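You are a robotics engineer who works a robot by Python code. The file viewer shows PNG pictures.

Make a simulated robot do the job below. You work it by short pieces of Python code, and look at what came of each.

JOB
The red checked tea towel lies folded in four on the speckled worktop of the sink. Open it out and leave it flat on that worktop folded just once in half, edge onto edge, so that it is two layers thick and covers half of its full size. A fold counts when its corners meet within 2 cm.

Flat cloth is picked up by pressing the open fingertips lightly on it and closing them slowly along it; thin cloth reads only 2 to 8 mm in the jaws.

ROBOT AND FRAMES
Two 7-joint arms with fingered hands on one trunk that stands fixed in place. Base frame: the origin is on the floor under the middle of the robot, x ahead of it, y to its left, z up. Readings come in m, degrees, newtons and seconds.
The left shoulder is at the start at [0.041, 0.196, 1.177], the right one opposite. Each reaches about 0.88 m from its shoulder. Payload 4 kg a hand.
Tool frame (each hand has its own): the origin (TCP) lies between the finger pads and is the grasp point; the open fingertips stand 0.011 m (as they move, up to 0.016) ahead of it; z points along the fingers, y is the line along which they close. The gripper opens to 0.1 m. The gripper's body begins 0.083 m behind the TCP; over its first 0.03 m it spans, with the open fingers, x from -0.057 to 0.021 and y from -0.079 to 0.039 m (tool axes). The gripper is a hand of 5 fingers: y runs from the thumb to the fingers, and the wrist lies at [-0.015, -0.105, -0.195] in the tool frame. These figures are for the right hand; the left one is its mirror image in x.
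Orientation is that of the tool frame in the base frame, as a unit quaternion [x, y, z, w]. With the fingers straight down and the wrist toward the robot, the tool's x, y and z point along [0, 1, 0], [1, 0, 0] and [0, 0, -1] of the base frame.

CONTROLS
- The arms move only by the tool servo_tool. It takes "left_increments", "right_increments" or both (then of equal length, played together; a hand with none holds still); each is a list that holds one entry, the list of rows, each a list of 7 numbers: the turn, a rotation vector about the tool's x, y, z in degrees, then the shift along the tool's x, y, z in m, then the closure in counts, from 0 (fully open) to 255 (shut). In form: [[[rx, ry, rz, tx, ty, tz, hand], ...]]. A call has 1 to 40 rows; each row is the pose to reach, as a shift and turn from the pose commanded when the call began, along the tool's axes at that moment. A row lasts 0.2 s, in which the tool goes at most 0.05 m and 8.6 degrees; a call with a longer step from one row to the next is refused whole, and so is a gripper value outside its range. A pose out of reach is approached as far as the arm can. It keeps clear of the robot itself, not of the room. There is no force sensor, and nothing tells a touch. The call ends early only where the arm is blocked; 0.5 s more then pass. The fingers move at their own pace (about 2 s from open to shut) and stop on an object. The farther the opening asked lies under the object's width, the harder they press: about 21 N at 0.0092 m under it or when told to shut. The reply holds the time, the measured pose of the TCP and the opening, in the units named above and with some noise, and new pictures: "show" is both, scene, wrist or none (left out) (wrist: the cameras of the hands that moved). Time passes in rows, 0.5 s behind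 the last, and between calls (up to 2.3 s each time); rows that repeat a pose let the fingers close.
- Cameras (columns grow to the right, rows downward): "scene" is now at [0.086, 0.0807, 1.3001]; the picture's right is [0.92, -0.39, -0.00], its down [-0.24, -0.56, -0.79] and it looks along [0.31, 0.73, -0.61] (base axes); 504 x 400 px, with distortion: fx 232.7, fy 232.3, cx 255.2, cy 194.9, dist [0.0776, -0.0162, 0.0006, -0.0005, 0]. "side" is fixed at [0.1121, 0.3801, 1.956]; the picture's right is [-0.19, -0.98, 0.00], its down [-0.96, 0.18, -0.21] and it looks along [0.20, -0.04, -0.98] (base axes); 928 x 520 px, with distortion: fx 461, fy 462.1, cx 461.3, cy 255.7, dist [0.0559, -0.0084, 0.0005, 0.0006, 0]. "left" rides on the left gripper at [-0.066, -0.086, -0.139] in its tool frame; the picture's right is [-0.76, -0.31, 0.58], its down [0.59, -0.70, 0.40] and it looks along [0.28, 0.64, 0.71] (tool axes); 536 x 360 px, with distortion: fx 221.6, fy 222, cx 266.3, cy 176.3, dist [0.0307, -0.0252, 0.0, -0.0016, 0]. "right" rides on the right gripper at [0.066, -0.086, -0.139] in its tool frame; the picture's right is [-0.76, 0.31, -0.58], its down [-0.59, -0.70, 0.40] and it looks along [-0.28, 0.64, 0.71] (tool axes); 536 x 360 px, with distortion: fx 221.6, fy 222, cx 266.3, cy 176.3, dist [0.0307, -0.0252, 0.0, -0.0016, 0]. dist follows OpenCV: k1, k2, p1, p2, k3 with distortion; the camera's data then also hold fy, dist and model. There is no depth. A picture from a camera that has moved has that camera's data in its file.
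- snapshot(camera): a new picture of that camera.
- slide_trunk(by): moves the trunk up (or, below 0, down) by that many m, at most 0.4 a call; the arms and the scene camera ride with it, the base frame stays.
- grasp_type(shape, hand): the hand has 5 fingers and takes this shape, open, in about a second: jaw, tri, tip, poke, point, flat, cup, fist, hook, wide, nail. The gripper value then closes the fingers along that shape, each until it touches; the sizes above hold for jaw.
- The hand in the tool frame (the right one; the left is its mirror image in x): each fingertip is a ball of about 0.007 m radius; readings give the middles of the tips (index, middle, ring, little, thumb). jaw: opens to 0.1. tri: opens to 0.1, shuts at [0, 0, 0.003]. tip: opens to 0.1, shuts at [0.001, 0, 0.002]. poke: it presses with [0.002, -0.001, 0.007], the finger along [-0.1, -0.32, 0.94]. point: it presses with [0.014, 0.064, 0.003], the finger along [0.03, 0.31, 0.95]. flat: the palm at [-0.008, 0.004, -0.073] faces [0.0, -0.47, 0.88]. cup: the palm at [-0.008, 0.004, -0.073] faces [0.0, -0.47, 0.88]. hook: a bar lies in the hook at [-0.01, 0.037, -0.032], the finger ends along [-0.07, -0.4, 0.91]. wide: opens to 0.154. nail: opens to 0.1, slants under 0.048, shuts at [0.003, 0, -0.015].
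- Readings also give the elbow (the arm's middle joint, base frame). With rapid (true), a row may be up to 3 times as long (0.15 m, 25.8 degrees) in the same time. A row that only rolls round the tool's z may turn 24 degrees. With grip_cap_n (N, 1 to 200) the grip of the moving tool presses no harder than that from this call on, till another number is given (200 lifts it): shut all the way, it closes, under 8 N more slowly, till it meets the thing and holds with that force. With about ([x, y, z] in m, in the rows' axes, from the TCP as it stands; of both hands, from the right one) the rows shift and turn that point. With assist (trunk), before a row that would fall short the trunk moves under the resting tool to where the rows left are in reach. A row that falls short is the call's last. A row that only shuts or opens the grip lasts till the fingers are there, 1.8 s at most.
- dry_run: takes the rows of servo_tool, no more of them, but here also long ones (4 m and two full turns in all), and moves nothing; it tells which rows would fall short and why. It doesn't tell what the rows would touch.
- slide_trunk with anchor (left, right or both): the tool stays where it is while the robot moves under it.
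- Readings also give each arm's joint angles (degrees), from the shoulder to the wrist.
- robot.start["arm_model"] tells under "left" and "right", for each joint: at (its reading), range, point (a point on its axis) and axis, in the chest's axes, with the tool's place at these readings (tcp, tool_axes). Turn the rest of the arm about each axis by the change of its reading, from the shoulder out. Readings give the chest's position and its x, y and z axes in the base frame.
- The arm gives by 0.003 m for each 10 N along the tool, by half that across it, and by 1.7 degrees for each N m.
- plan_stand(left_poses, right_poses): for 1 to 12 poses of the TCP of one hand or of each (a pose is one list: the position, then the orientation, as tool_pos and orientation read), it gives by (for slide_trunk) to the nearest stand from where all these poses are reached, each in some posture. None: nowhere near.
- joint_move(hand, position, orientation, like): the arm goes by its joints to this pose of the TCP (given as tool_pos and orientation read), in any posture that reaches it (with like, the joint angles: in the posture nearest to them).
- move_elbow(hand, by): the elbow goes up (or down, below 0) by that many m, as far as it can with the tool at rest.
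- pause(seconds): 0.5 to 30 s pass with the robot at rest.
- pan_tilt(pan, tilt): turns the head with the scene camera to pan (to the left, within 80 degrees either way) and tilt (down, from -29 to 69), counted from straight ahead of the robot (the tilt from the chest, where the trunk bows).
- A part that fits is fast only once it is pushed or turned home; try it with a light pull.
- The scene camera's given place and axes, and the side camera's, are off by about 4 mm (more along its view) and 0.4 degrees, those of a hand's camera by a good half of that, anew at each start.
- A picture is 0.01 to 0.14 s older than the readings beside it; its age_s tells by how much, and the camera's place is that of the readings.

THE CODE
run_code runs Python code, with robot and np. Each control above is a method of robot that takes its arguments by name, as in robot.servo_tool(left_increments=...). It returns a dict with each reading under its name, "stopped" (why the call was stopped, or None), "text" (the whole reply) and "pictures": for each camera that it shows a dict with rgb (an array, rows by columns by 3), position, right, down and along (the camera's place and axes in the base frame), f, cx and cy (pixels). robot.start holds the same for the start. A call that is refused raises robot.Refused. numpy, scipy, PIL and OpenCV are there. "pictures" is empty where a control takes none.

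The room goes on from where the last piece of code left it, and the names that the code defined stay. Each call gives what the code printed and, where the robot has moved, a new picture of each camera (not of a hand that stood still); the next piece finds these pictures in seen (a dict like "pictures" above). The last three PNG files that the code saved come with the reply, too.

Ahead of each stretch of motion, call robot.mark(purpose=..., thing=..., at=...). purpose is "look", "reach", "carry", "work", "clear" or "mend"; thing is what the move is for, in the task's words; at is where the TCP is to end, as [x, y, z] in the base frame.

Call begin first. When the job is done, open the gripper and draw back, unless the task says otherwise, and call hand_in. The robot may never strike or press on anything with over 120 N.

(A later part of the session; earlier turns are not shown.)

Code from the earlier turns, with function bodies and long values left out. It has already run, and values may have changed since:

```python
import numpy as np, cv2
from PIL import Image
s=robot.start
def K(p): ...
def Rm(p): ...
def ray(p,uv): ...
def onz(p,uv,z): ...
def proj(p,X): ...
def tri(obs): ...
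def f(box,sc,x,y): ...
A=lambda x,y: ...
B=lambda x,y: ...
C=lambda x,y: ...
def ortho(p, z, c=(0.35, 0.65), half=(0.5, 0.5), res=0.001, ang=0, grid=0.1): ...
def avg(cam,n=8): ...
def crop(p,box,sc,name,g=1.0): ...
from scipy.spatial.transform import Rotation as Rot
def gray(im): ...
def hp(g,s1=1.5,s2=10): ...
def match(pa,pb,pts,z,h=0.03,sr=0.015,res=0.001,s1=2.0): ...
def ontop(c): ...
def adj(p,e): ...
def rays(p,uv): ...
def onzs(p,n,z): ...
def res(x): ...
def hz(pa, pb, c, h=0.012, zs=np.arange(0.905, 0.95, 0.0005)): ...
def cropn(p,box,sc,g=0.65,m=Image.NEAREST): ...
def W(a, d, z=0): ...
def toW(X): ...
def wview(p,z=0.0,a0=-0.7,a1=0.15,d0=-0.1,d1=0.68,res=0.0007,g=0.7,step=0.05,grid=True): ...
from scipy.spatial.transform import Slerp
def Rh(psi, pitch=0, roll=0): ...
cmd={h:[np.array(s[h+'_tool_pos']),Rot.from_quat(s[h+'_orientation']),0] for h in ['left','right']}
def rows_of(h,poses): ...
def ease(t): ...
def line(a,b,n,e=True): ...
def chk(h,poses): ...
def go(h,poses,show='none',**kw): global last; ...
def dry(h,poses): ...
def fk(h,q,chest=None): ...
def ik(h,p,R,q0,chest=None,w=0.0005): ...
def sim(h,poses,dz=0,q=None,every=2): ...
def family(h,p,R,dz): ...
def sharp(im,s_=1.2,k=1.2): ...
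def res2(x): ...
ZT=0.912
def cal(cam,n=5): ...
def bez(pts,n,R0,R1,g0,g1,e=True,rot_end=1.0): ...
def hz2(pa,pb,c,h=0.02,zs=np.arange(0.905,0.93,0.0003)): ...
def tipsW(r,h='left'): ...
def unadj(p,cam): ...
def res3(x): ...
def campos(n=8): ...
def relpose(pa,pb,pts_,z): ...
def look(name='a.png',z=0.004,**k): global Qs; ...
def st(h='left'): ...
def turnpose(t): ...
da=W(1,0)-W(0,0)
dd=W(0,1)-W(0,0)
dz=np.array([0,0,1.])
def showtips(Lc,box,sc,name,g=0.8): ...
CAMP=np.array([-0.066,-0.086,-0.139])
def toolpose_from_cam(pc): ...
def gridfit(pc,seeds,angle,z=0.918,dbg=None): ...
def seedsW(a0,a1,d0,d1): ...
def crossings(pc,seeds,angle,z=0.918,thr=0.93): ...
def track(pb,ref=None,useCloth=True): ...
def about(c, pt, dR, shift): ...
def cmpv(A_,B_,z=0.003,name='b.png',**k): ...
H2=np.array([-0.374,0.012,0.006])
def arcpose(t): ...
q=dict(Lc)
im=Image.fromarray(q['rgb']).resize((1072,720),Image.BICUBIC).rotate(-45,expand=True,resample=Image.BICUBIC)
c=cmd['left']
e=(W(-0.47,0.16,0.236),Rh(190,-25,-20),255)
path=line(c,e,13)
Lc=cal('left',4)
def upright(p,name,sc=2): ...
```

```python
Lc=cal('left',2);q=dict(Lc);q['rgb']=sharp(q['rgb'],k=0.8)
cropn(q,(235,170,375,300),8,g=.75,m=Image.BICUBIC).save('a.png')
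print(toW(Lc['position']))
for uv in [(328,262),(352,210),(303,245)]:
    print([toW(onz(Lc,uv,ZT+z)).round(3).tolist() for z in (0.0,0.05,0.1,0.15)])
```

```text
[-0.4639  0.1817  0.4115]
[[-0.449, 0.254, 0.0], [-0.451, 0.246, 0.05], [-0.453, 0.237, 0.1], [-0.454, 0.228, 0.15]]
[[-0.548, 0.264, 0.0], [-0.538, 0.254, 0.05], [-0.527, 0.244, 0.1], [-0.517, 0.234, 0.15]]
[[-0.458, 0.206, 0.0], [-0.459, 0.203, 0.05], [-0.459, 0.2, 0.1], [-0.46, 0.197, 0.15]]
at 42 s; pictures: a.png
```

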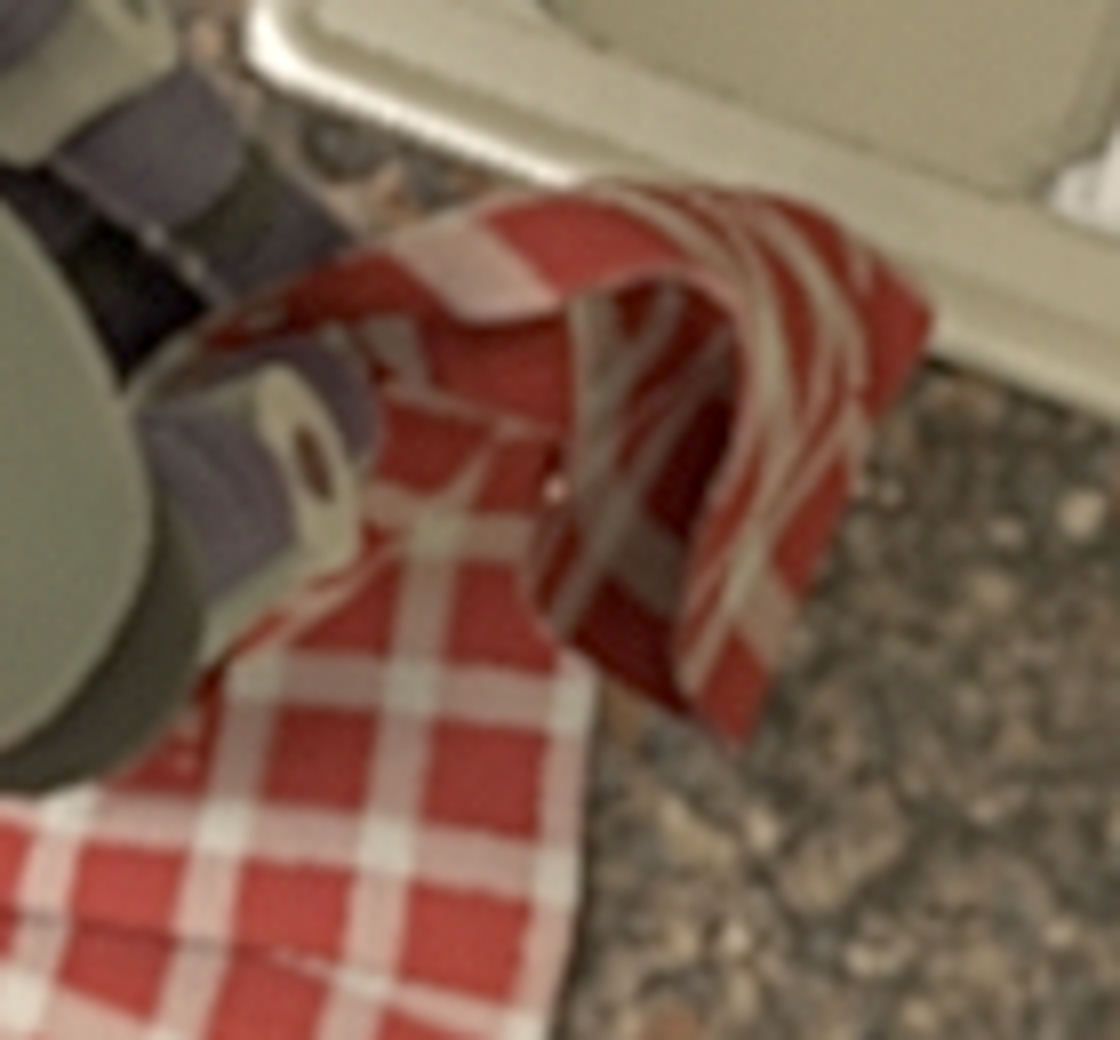

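```python
from scipy.interpolate import CubicSpline
def spl(pts,n,R0,R1,g0,g1):
    pts=np.array(pts);u=np.r_[0,np.cumsum(np.linalg.norm(np.diff(pts,axis=0),axis=1))];u/=u[-1]
    cs=CubicSpline(u,pts,bc_type='natural');sl=Slerp([0,1],Rot.concatenate([R0,R1]))
    return [(cs(ease(i/n)),sl(ease(i/n)),g0+(g1-g0)*ease(i/n)) for i in range(1,n+1)]
c=cmd['left']
wp=[c[0],W(-0.55,0.155,0.195),W(-0.612,0.135,0.135),W(-0.648,0.10,0.08)]
print([round(np.linalg.norm(toW(x)-H2),3) for x in wp])
path=spl(wp,11,c[1],Rh(188,-28,-15),255,255);print(chk('left',path))
print(dry('left',path)['text'].split('\n')[0])
r=go('left',path);st()
Lc=cal('left',2);upright(Lc,'b.png')
look(a0=-0.75,d1=0.45)
```

```text
[np.float64(0.29), np.float64(0.295), np.float64(0.297), np.float64(0.297)]
[np.float64(0.03470389402503849), np.float64(0.8771017205411118)]
every row is in reach
stopped None | W [-0.6474  0.1001  0.0808] err mm [ 0.496  -0.4144  0.8   ] rot err 0.15 gap 0.0072 elbow [-0.2757  0.0095  0.3262] q [54.7, 62.7, 120.7, 64.7, -73.9, -67.7, 56.6] chest [0.0053, -0.0003, 1.3283]
FK-cmd mm [0.7407 0.0636 1.1572] rot [-0.1658 -0.1461  0.1193]
[[-0.0052, 0.012, 0.0029], [0.0112, 0.0107, 0.0041], [0.0267, 0.0048, 0.0009], [0.043, 0.0076, -0.0123], [-0.0008, -0.0029, 0.0]]
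tips [[-0.6585, 0.097, 0.0746], [-0.645, 0.0889, 0.0699], [-0.6296, 0.082, 0.0712], [-0.6201, 0.064, 0.077], [-0.646, 0.1024, 0.0827]]
at 45 s; pictures: scene, left, side, b.png, a.png
```

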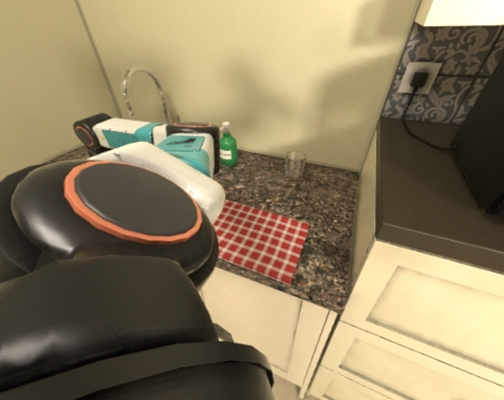

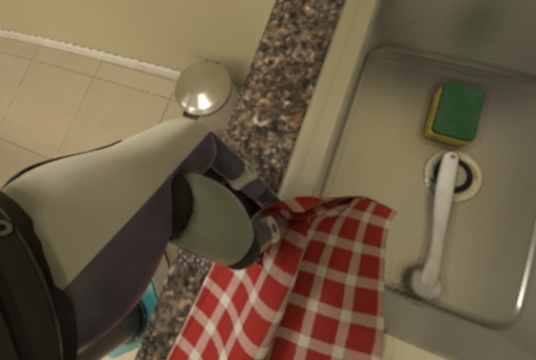

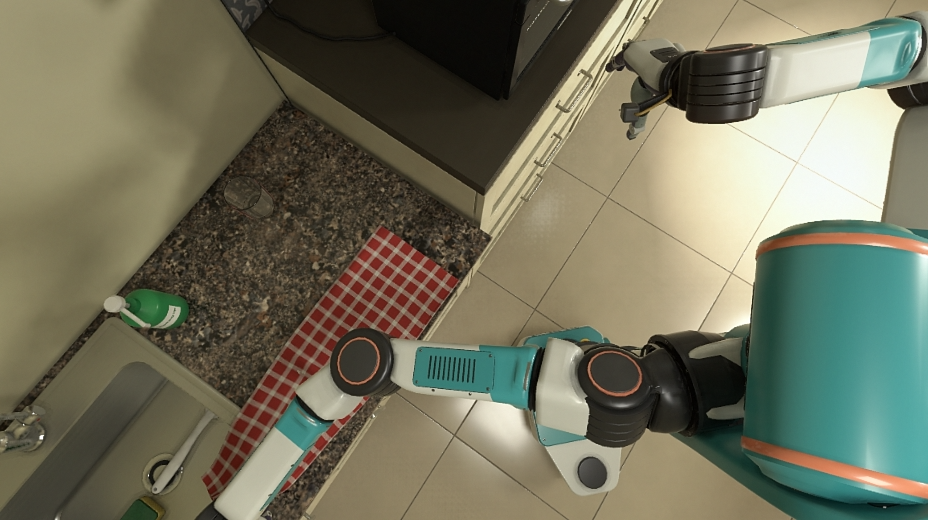

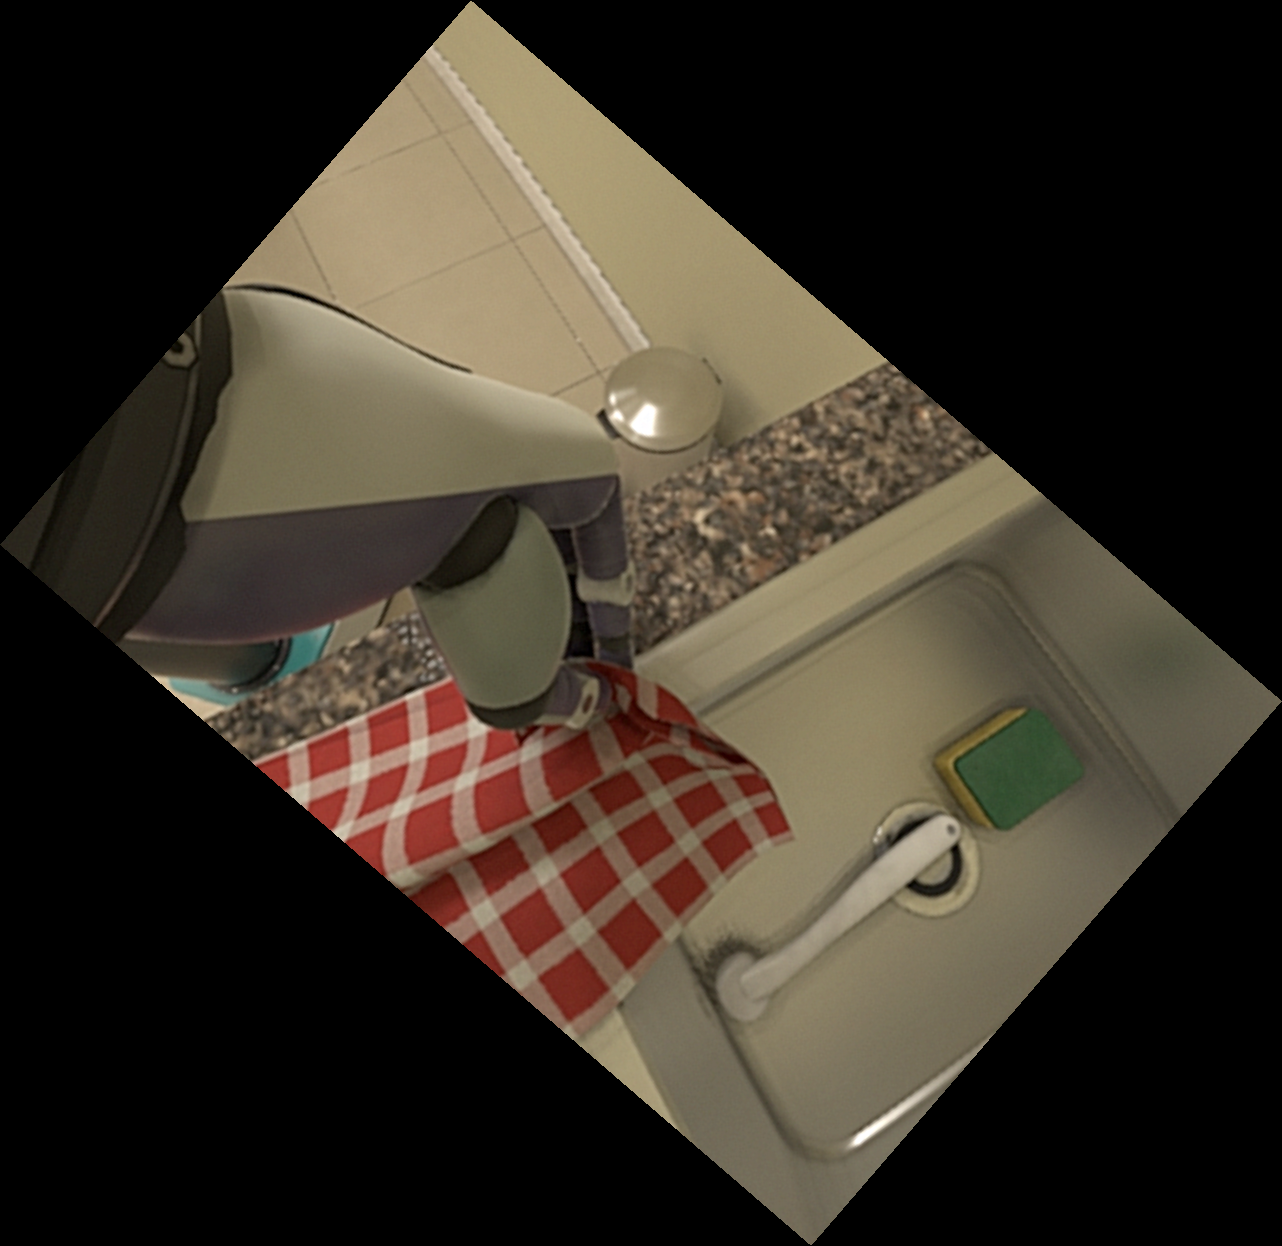

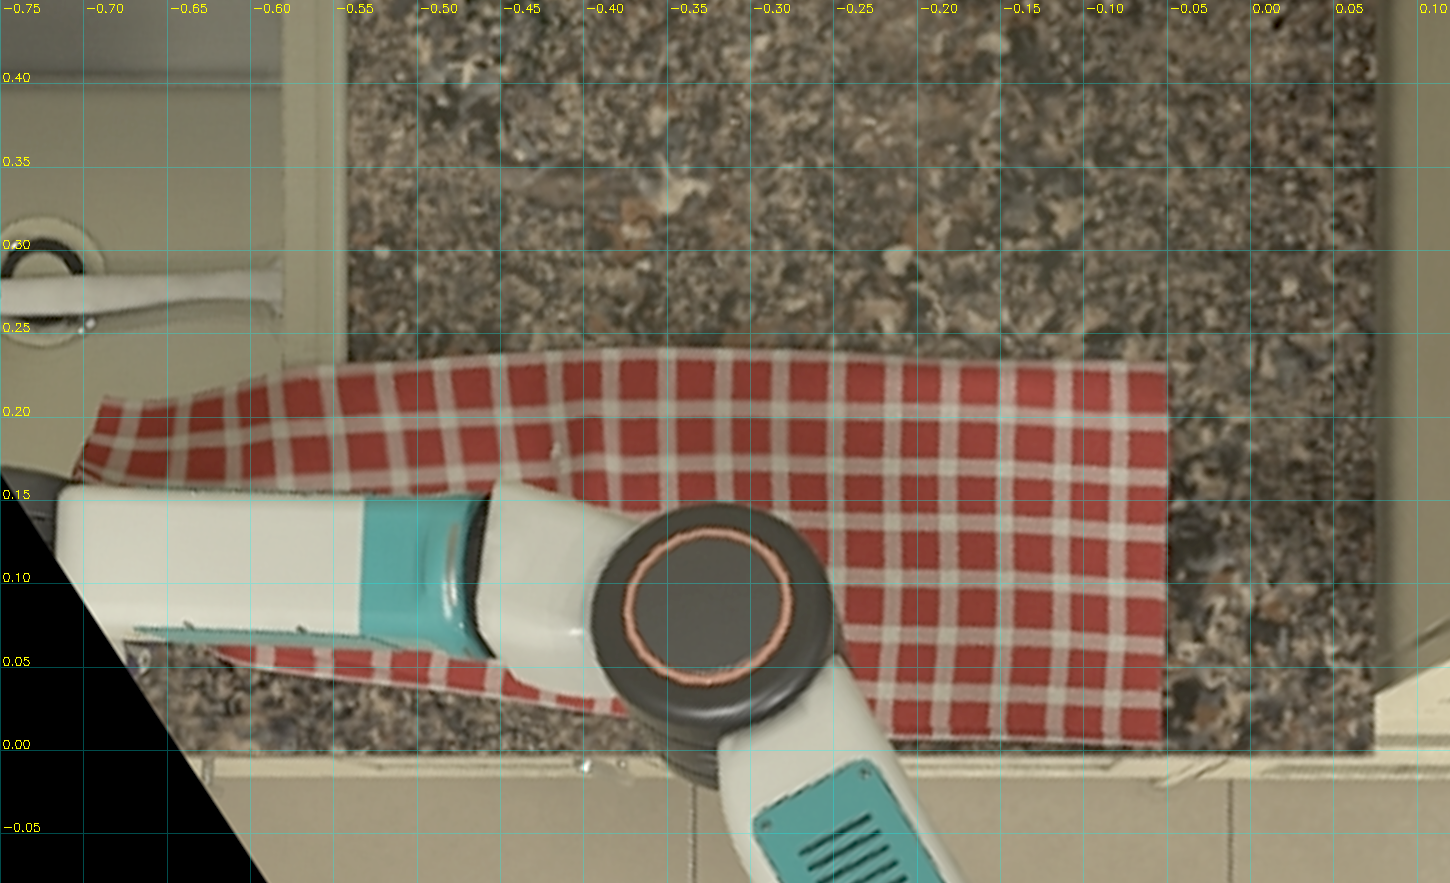

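```python
c=cmd['left']
e=(W(-0.668,0.056,0.024),Rh(160,-22,-3),255)
path=spl([c[0],W(-0.661,0.075,0.052),e[0]],7,c[1],e[1],255,255);print(chk('left',path))
print(dry('left',path)['text']);sim('left',path,every=7)
robot.mark(purpose='work',thing='top flap of the tea towel',at=list(map(float,e[0])))
r=go('left',path);st()
Lc=cal('left',2);upright(Lc,'b.png')
look(a0=-0.75,d1=0.45)
```

```text
[np.float64(0.01574411480601626), np.float64(6.411856151534707)]
every row is in reach
left fingertips at the last pose, as now bent (base frame): [[-0.132, 0.832, 0.929], [-0.136, 0.816, 0.928], [-0.138, 0.799, 0.932], [-0.149, 0.786, 0.943], [-0.122, 0.821, 0.938]]
6 [ 28.  69. 147.  46. -80. -66.  35.] 0.0 elbow [-0.3315 -0.0301  0.3075]
stopped None | W [-0.6692  0.057   0.0255] err mm [-0.1492  1.5561  1.5   ] rot err 0.35 gap 0.0072 elbow [-0.3332 -0.0296  0.3081] q [28.1, 68.7, 146.6, 46.3, -79.5, -66.0, 35.2] chest [0.0042, 0.0, 1.3287]
FK-cmd mm [-1.985  -0.5233  2.5808] rot [-0.1304  0.0723  0.145 ]
[[-0.0052, 0.012, 0.0029], [0.0112, 0.0107, 0.0041], [0.0267, 0.0048, 0.0009], [0.043, 0.0076, -0.0123], [-0.0008, -0.0029, 0.0]]
tips [[-0.6814, 0.0563, 0.0197], [-0.6731, 0.0422, 0.0182], [-0.6626, 0.0297, 0.0226], [-0.6623, 0.0112, 0.0329], [-0.6679, 0.0573, 0.0277]]
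at 47 s; pictures: scene, left, side, b.png, a.png
```

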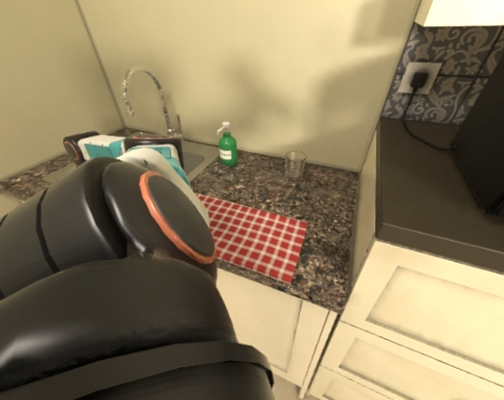

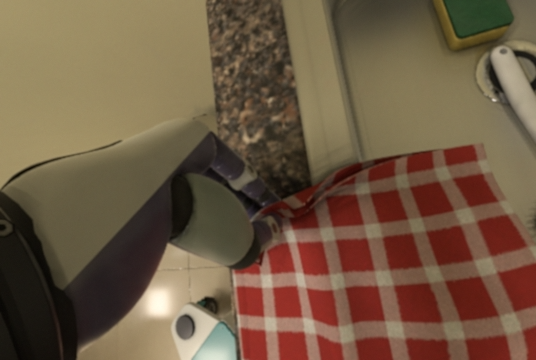

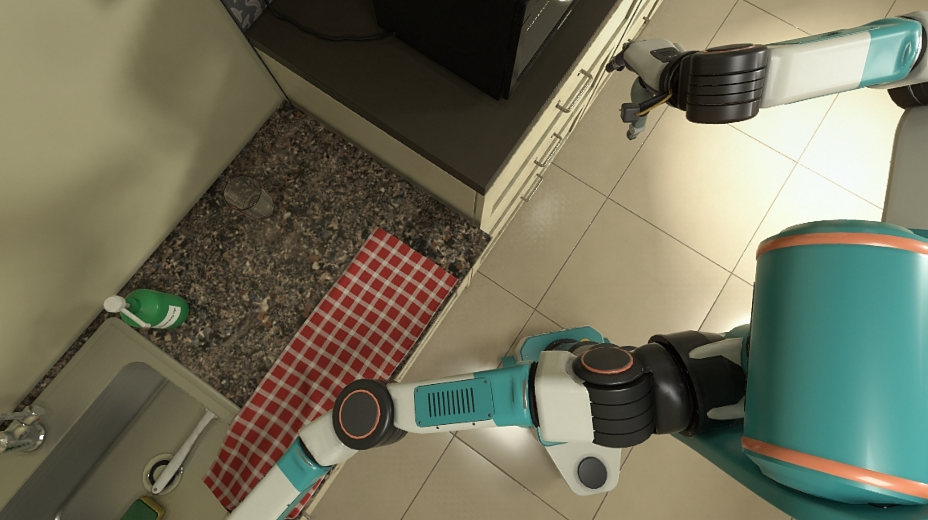

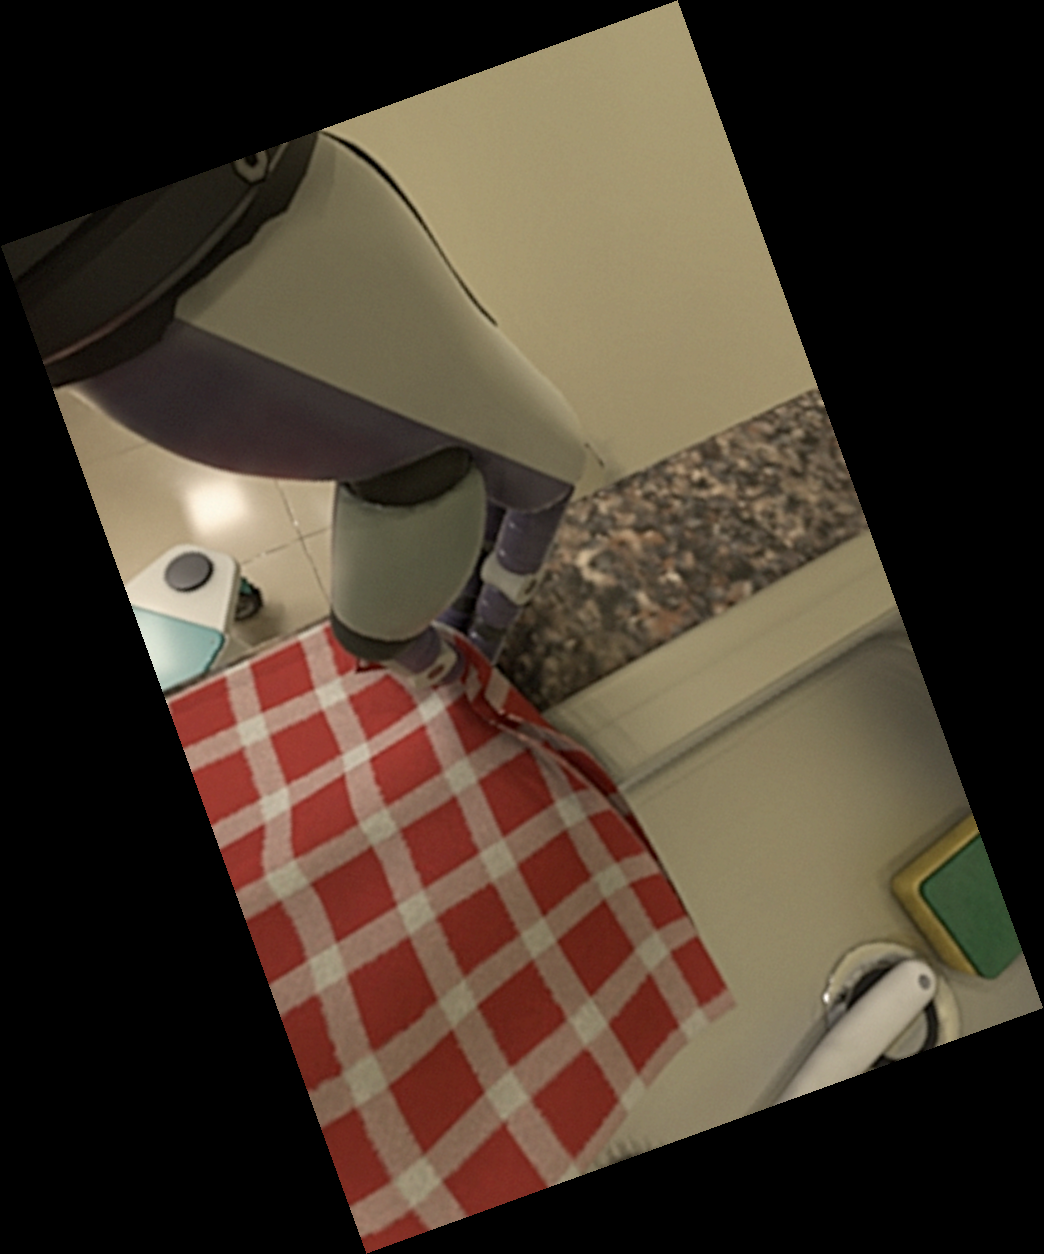

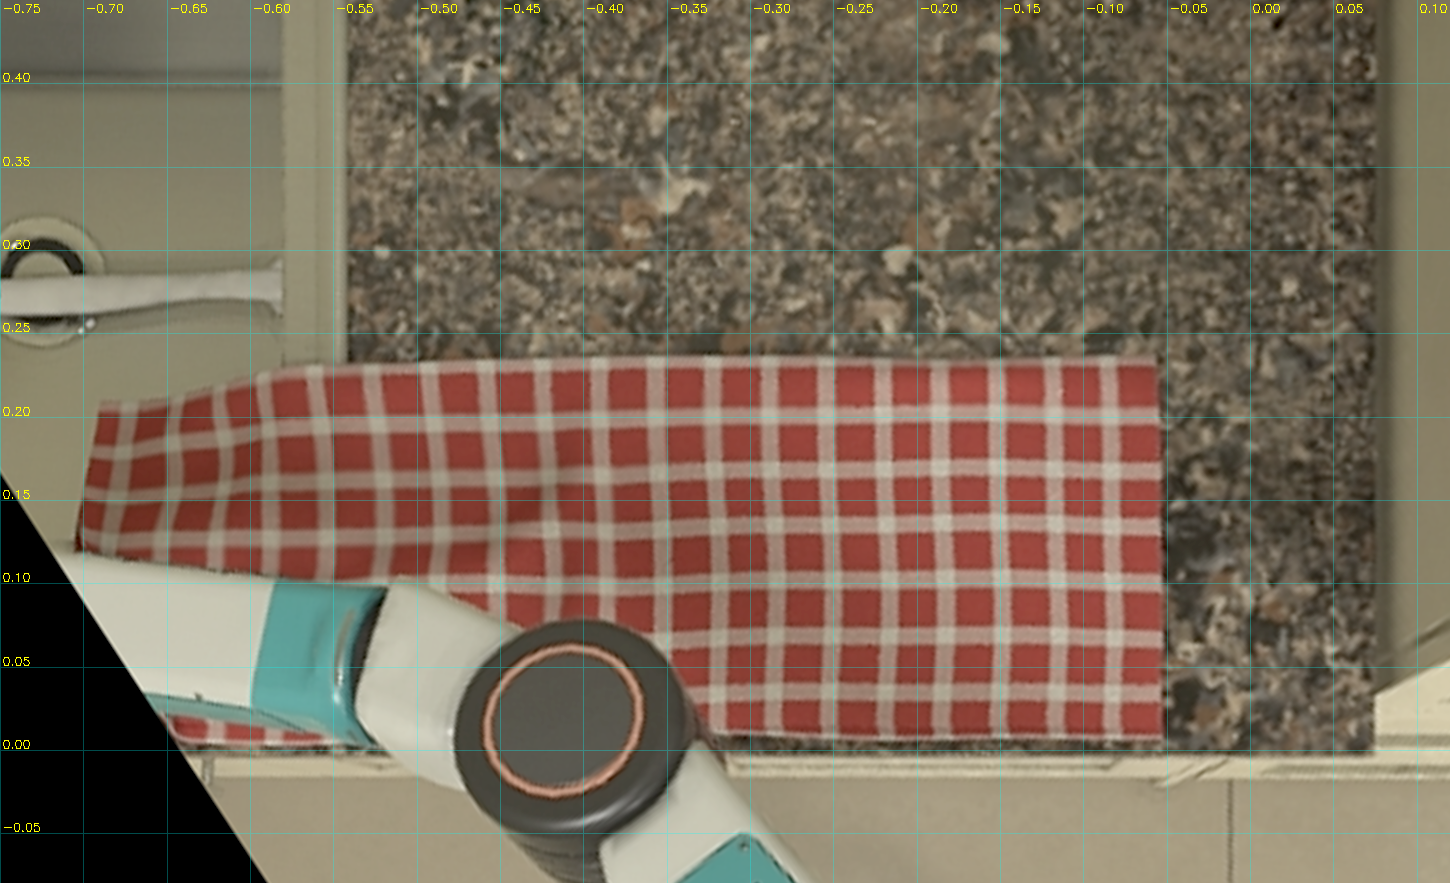

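```python
c=cmd['left']
R2=Rh(152,-12,-3)
p1=c[0]+0.004*dz;p2=W(-0.70,0.056,0.034);p3=W(-0.70,0.06,0.075)
path=[(c[0]+0.002*dz,c[1],200),(p1-0.002*da,c[1],160),(p1-0.005*da,c[1],140)]
path+=bez([path[-1][0],W(-0.715,0.056,0.028),p3],7,c[1],R2,140,100)
print(chk('left',path));print(dry('left',path)['text'])
robot.mark(purpose='clear',thing='top flap of the tea towel',at=list(map(float,p3)))
r=go('left',path);st()
Lc=cal('left',2);upright(Lc,'b.png')
look(a0=-0.75,d1=0.45)
```

```text
[np.float64(0.01299523384357742), np.float64(2.653651030030611)]
every row is in reach
left fingertips at the last pose, as now bent (base frame): [[-0.151, 0.859, 0.982], [-0.158, 0.843, 0.981], [-0.161, 0.826, 0.984], [-0.172, 0.815, 0.996], [-0.142, 0.846, 0.988]]
stopped None | W [-0.7011  0.0606  0.073 ] err mm [-0.3502  1.2003 -2.    ] rot err 0.42 gap 0.0581 elbow [-0.3321 -0.0441  0.2818] q [17.7, 63.1, 129.3, 48.9, -60.9, -71.3, 32.5] chest [0.0044, 0.0001, 1.3282]
FK-cmd mm [-2.225   0.2823 -0.1163] rot [-0.1936  0.1912 -0.0656]
[[-0.0064, 0.0352, 0.0041], [0.011, 0.0351, 0.0041], [0.028, 0.0365, -0.0002], [0.0438, 0.0353, -0.0127], [0.0005, -0.0356, 0.0036]]
tips [[-0.7364, 0.0571, 0.064], [-0.7312, 0.0405, 0.0632], [-0.7283, 0.0234, 0.0663], [-0.7249, 0.0073, 0.0779], [-0.668, 0.07, 0.0786]]
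at 49 s; pictures: scene, left, side, b.png, a.png
```

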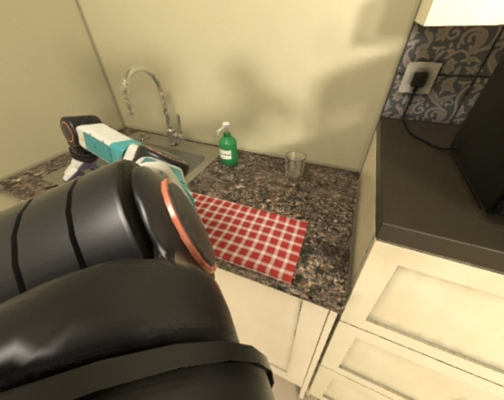

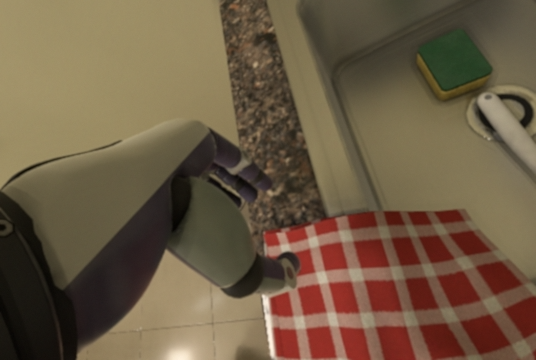

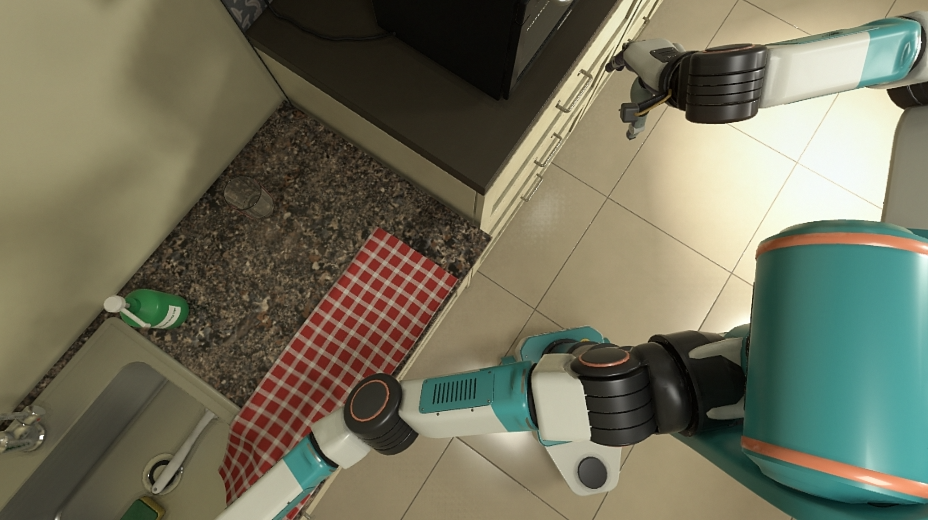

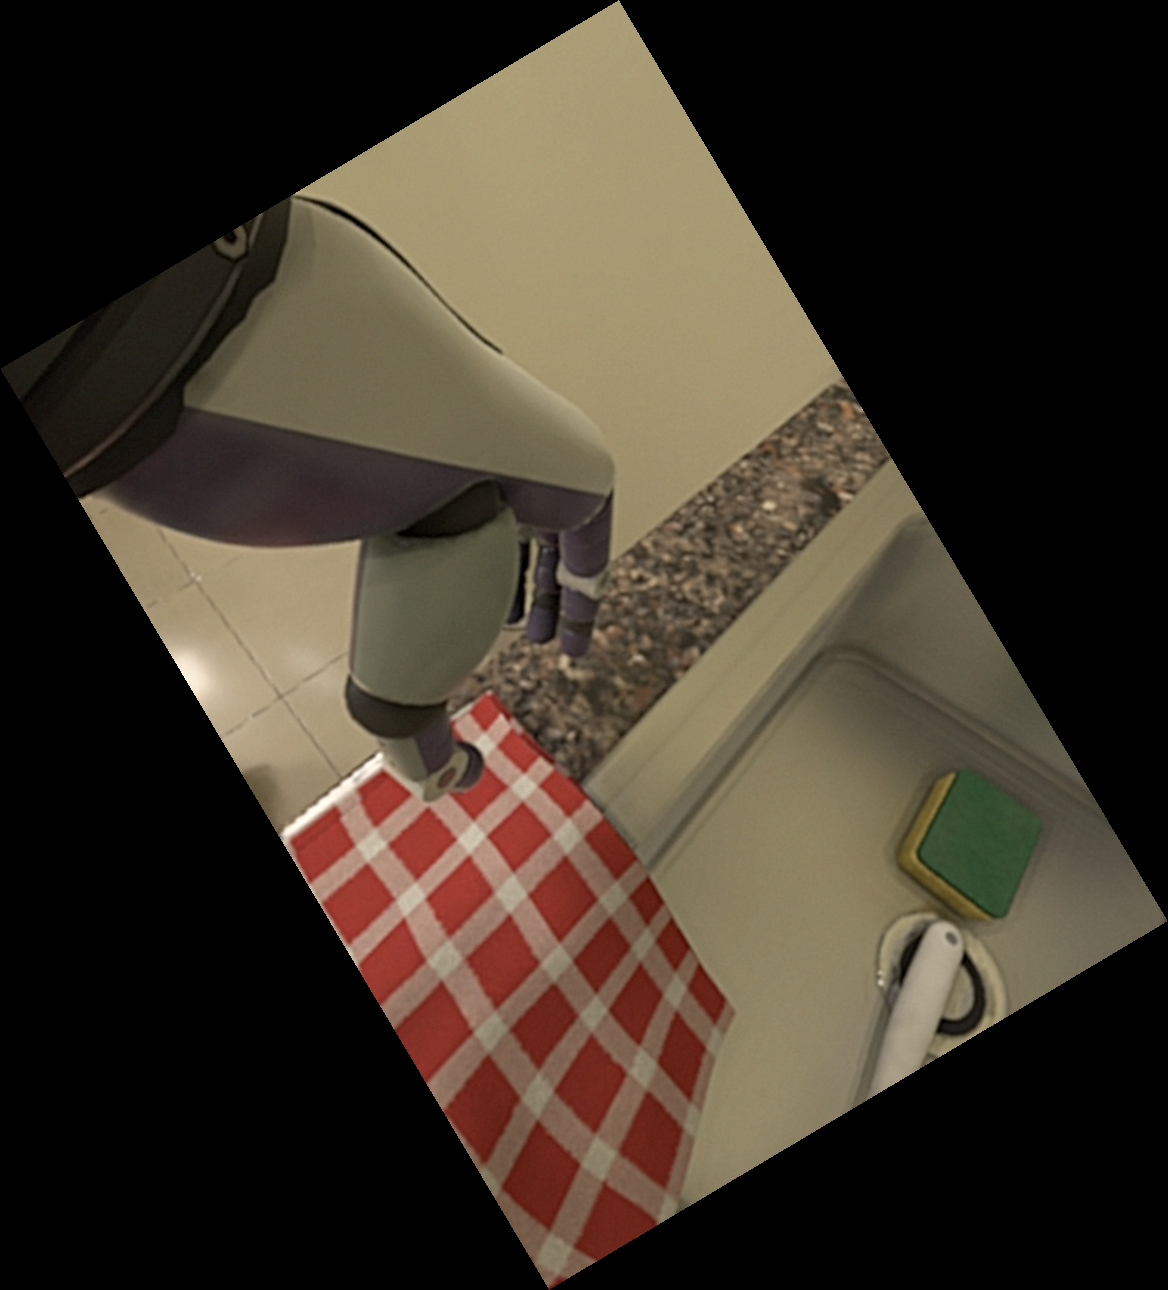

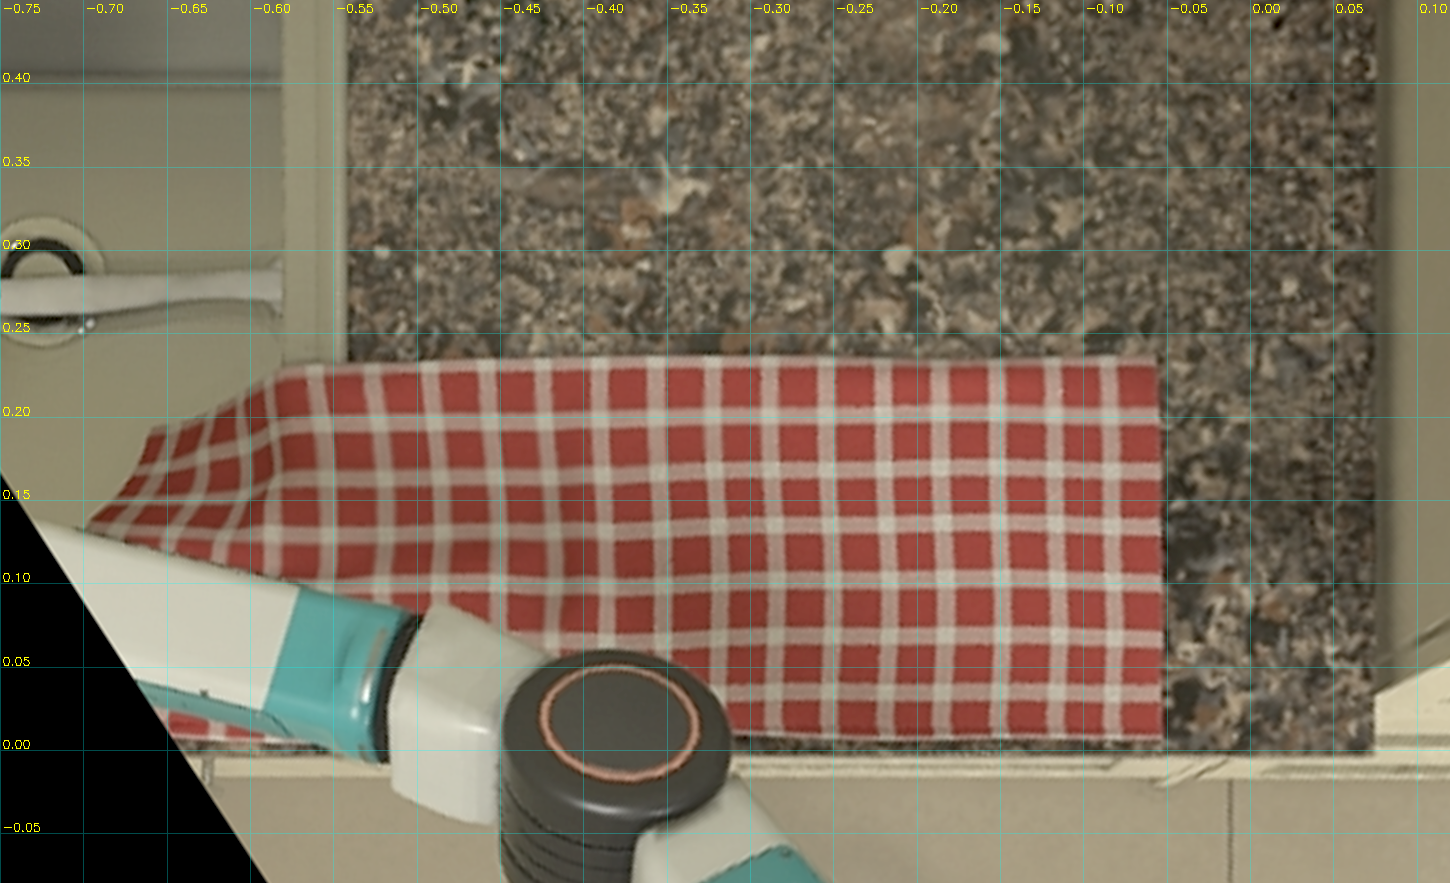

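```python
Lc=cal('left',8);q=dict(Lc);q['rgb']=sharp(q['rgb'],k=0.8)
cropn(q,(250,205,350,285),11,g=.75,m=Image.BICUBIC).save('a.png')
Image.fromarray(wview(q,0.001,a0=-0.76,a1=-0.58,d0=-0.03,d1=0.15,res=0.0002,step=0.01,g=0.75)).save('b.png')
```

```text
at 49 s; pictures: a.png, b.png
```

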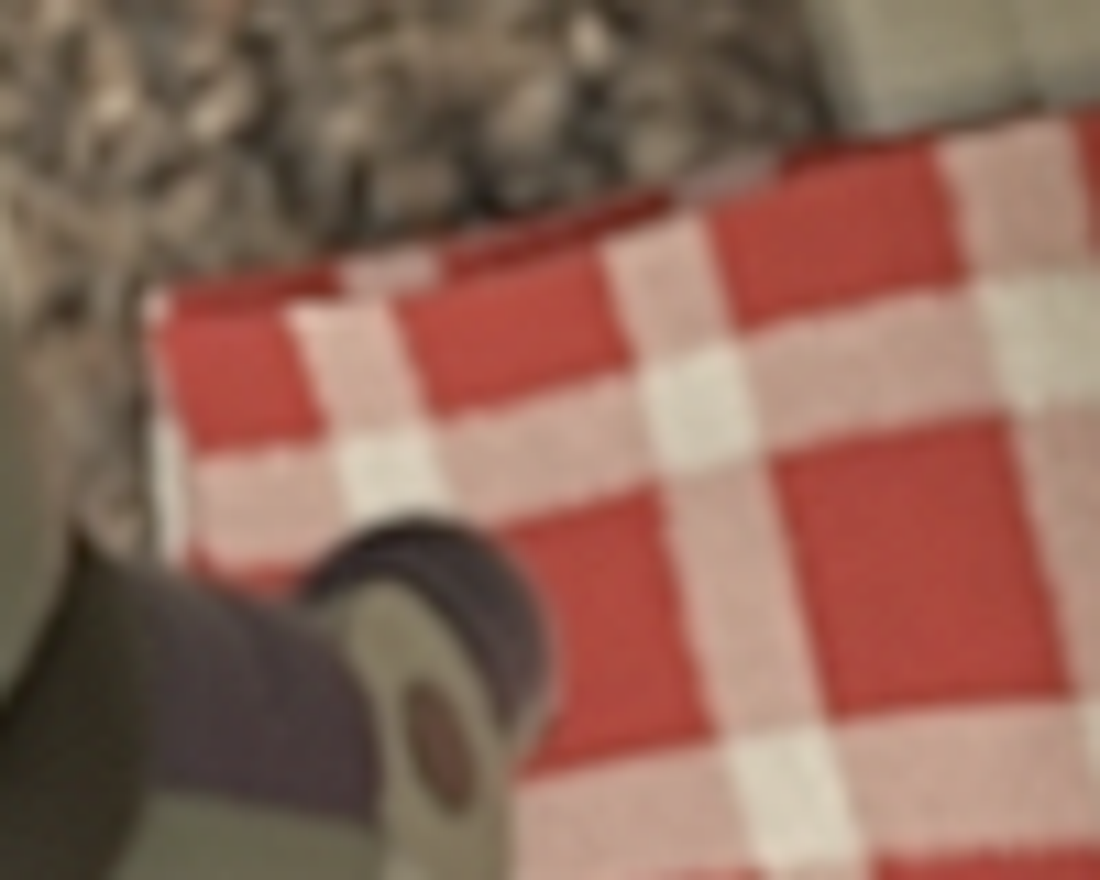

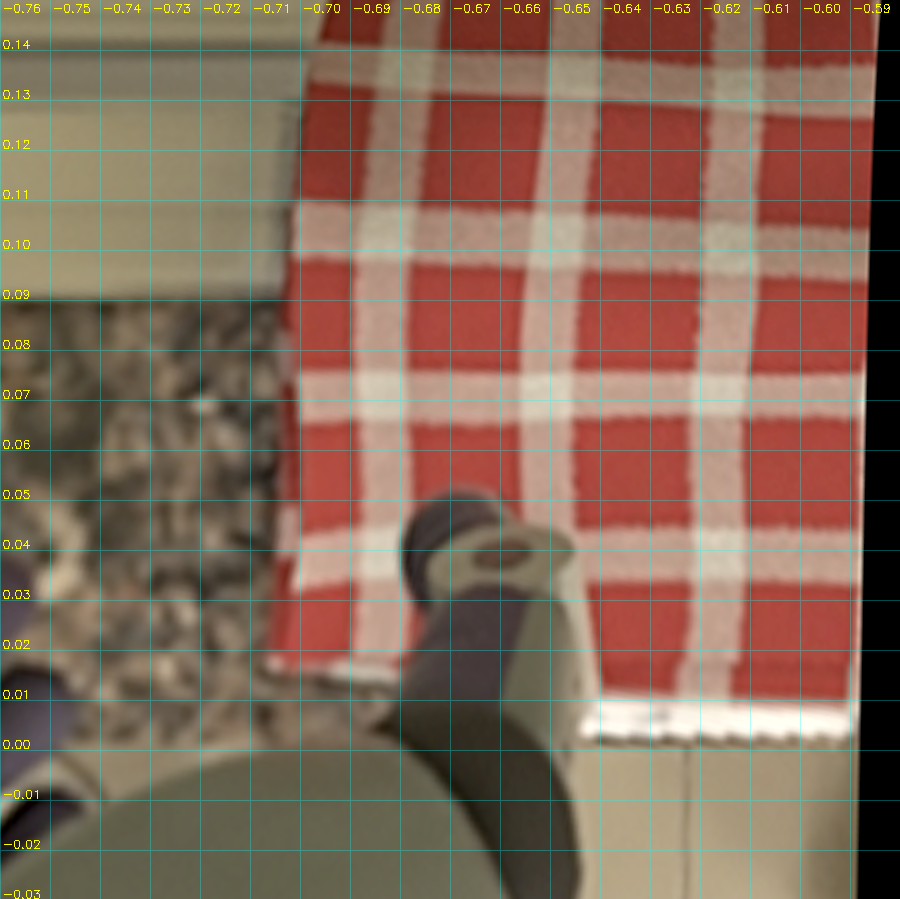

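```python
c=cmd['left']
Rs=Rh(30,-0.4);ps_=W(-0.143,0.122,0.007)
path=bez([c[0],W(-0.5,0.10,0.085),W(-0.16,0.122,0.075),ps_+0.05*dz,ps_],24,c[1],Rs,100,0,rot_end=0.97)
print(chk('left',path))
tl=np.array(s['left_fingertips'])
print([round(float((p+R.apply(tl))[:,2].min()-0.008-ZT),3) for p,R,g in path])
pull=line(path[-1],(ps_+0.127*da-0.004*dd,Rs,0),12)
sim('left',path+pull,every=3);print(dry('left',path+pull)['text'])
e=pull[-1];print('cam',toW(e[0]+Rs.apply(CAMP)),'wrist',toW(e[0]+Rs.apply([0.015,-0.105,-0.195])))
```

```text
[np.float64(0.05150200948717156), np.float64(7.845436890573833)]
[0.051, 0.052, 0.053, 0.054, 0.055, 0.056, 0.057, 0.057, 0.057, 0.056, 0.054, 0.051, 0.048, 0.044, 0.039, 0.033, 0.027, 0.021, 0.015, 0.008, 0.003, -0.001, -0.004, -0.005]
2 [ 27.  56. 119.  63. -56. -74.  23.] 0.0 elbow [-0.2889 -0.0254  0.2558]
5 [ 37.  39. 107.  89. -46. -81.   6.] 0.0 elbow [-0.1913 -0.0143  0.2087]
8 [ 42.  17.  97. 113. -38. -86.  -8.] 0.0 elbow [-0.0681 -0.0434  0.1719]
11 [ 42.  -3.  88. 125. -30. -86. -18.] 0.0 elbow [ 0.0274 -0.1104  0.1562]
14 [ 38. -13.  82. 128. -21. -86. -30.] 0.0 elbow [ 0.0588 -0.1669  0.1456]
17 [ 32. -14.  79. 126. -10. -89. -42.] 0.0 elbow [ 0.0454 -0.1915  0.1283]
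20 [ 28. -12.  79. 122.  -0. -91. -52.] 0.0 elbow [ 0.0215 -0.1992  0.1136]
23 [ 27. -12.  79. 121.   1. -91. -53.] 0.0 elbow [ 0.0182 -0.2021  0.1112]
26 [ 28. -15.  77. 122.  -1. -89. -52.] 0.0 elbow [ 0.0317 -0.21    0.1158]
29 [ 29. -20.  74. 123.  -6. -85. -50.] 0.0 elbow [ 0.0594 -0.2277  0.1279]
32 [ 25. -23.  64. 122.  -9. -82. -42.] 0.0 elbow [ 0.0579 -0.2547  0.1233]
35 [ 22. -23.  58. 122. -10. -81. -36.] 0.0 elbow [ 0.0487 -0.2659  0.1171]
every row is in reach
left fingertips at the last pose, as now bent (base frame): [[0.414, 0.418, 0.914], [0.405, 0.432, 0.914], [0.397, 0.447, 0.918], [0.39, 0.46, 0.931], [0.349, 0.387, 0.916]]
cam [0.0257 0.0188 0.1466] wrist [-0.0573  0.0218  0.2027]
at 49 s; pictures: scene, side
```

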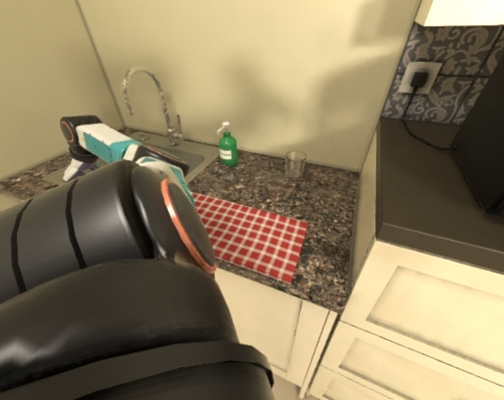

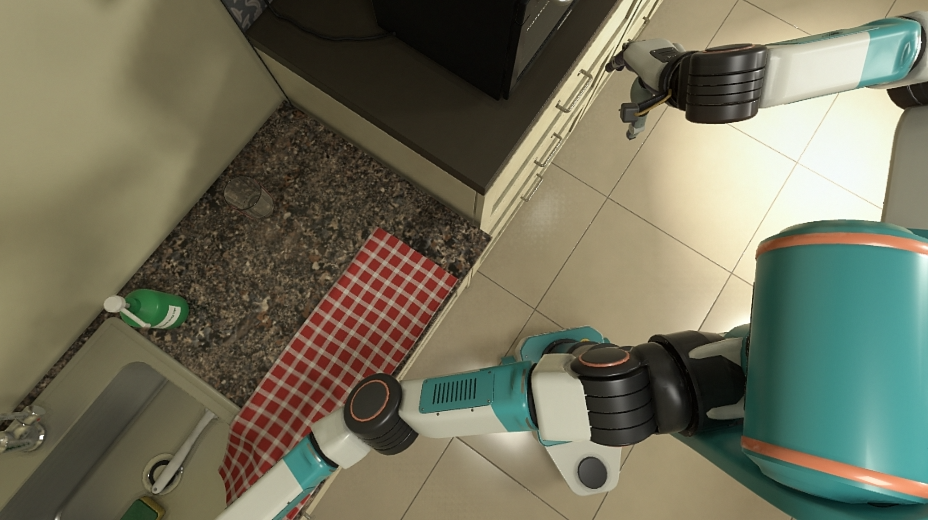

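```python
path=bez([c[0],W(-0.5,0.10,0.085),W(-0.16,0.122,0.085),ps_+0.06*dz,ps_],26,c[1],Rs,100,0,rot_end=0.97)
print(chk('left',path))
robot.mark(purpose='reach',thing='right end of the tea towel',at=list(map(float,ps_)))
r=go('left',path);st()
look(a0=-0.75,d1=0.45)
```

```text
[np.float64(0.04752168329809635), np.float64(7.244427344118549)]
stopped None | W [-0.1446  0.1233  0.0083] err mm [-0.2493  2.0181  1.3   ] rot err 0.37 gap 0.0987 elbow [-0.1591 -0.2628  0.0706] q [-4.8, 2.5, 53.2, 121.3, 18.6, -84.5, -17.1] chest [0.0046, 0.0006, 1.3284]
FK-cmd mm [-2.7688  1.5565  3.3776] rot [-0.372   0.0885  0.105 ]
[[-0.0064, 0.0552, -0.0005], [0.0108, 0.057, 0.0042], [0.0276, 0.0568, 0.0015], [0.0426, 0.0534, -0.0205], [0.0003, -0.0576, 0.0035]]
tips [[-0.1252, 0.1752, 0.0108], [-0.1413, 0.1814, 0.0062], [-0.1576, 0.1856, 0.0089], [-0.1729, 0.1862, 0.0309], [-0.1611, 0.068, 0.0069]]
at 55 s; pictures: scene, left, side, a.png
```

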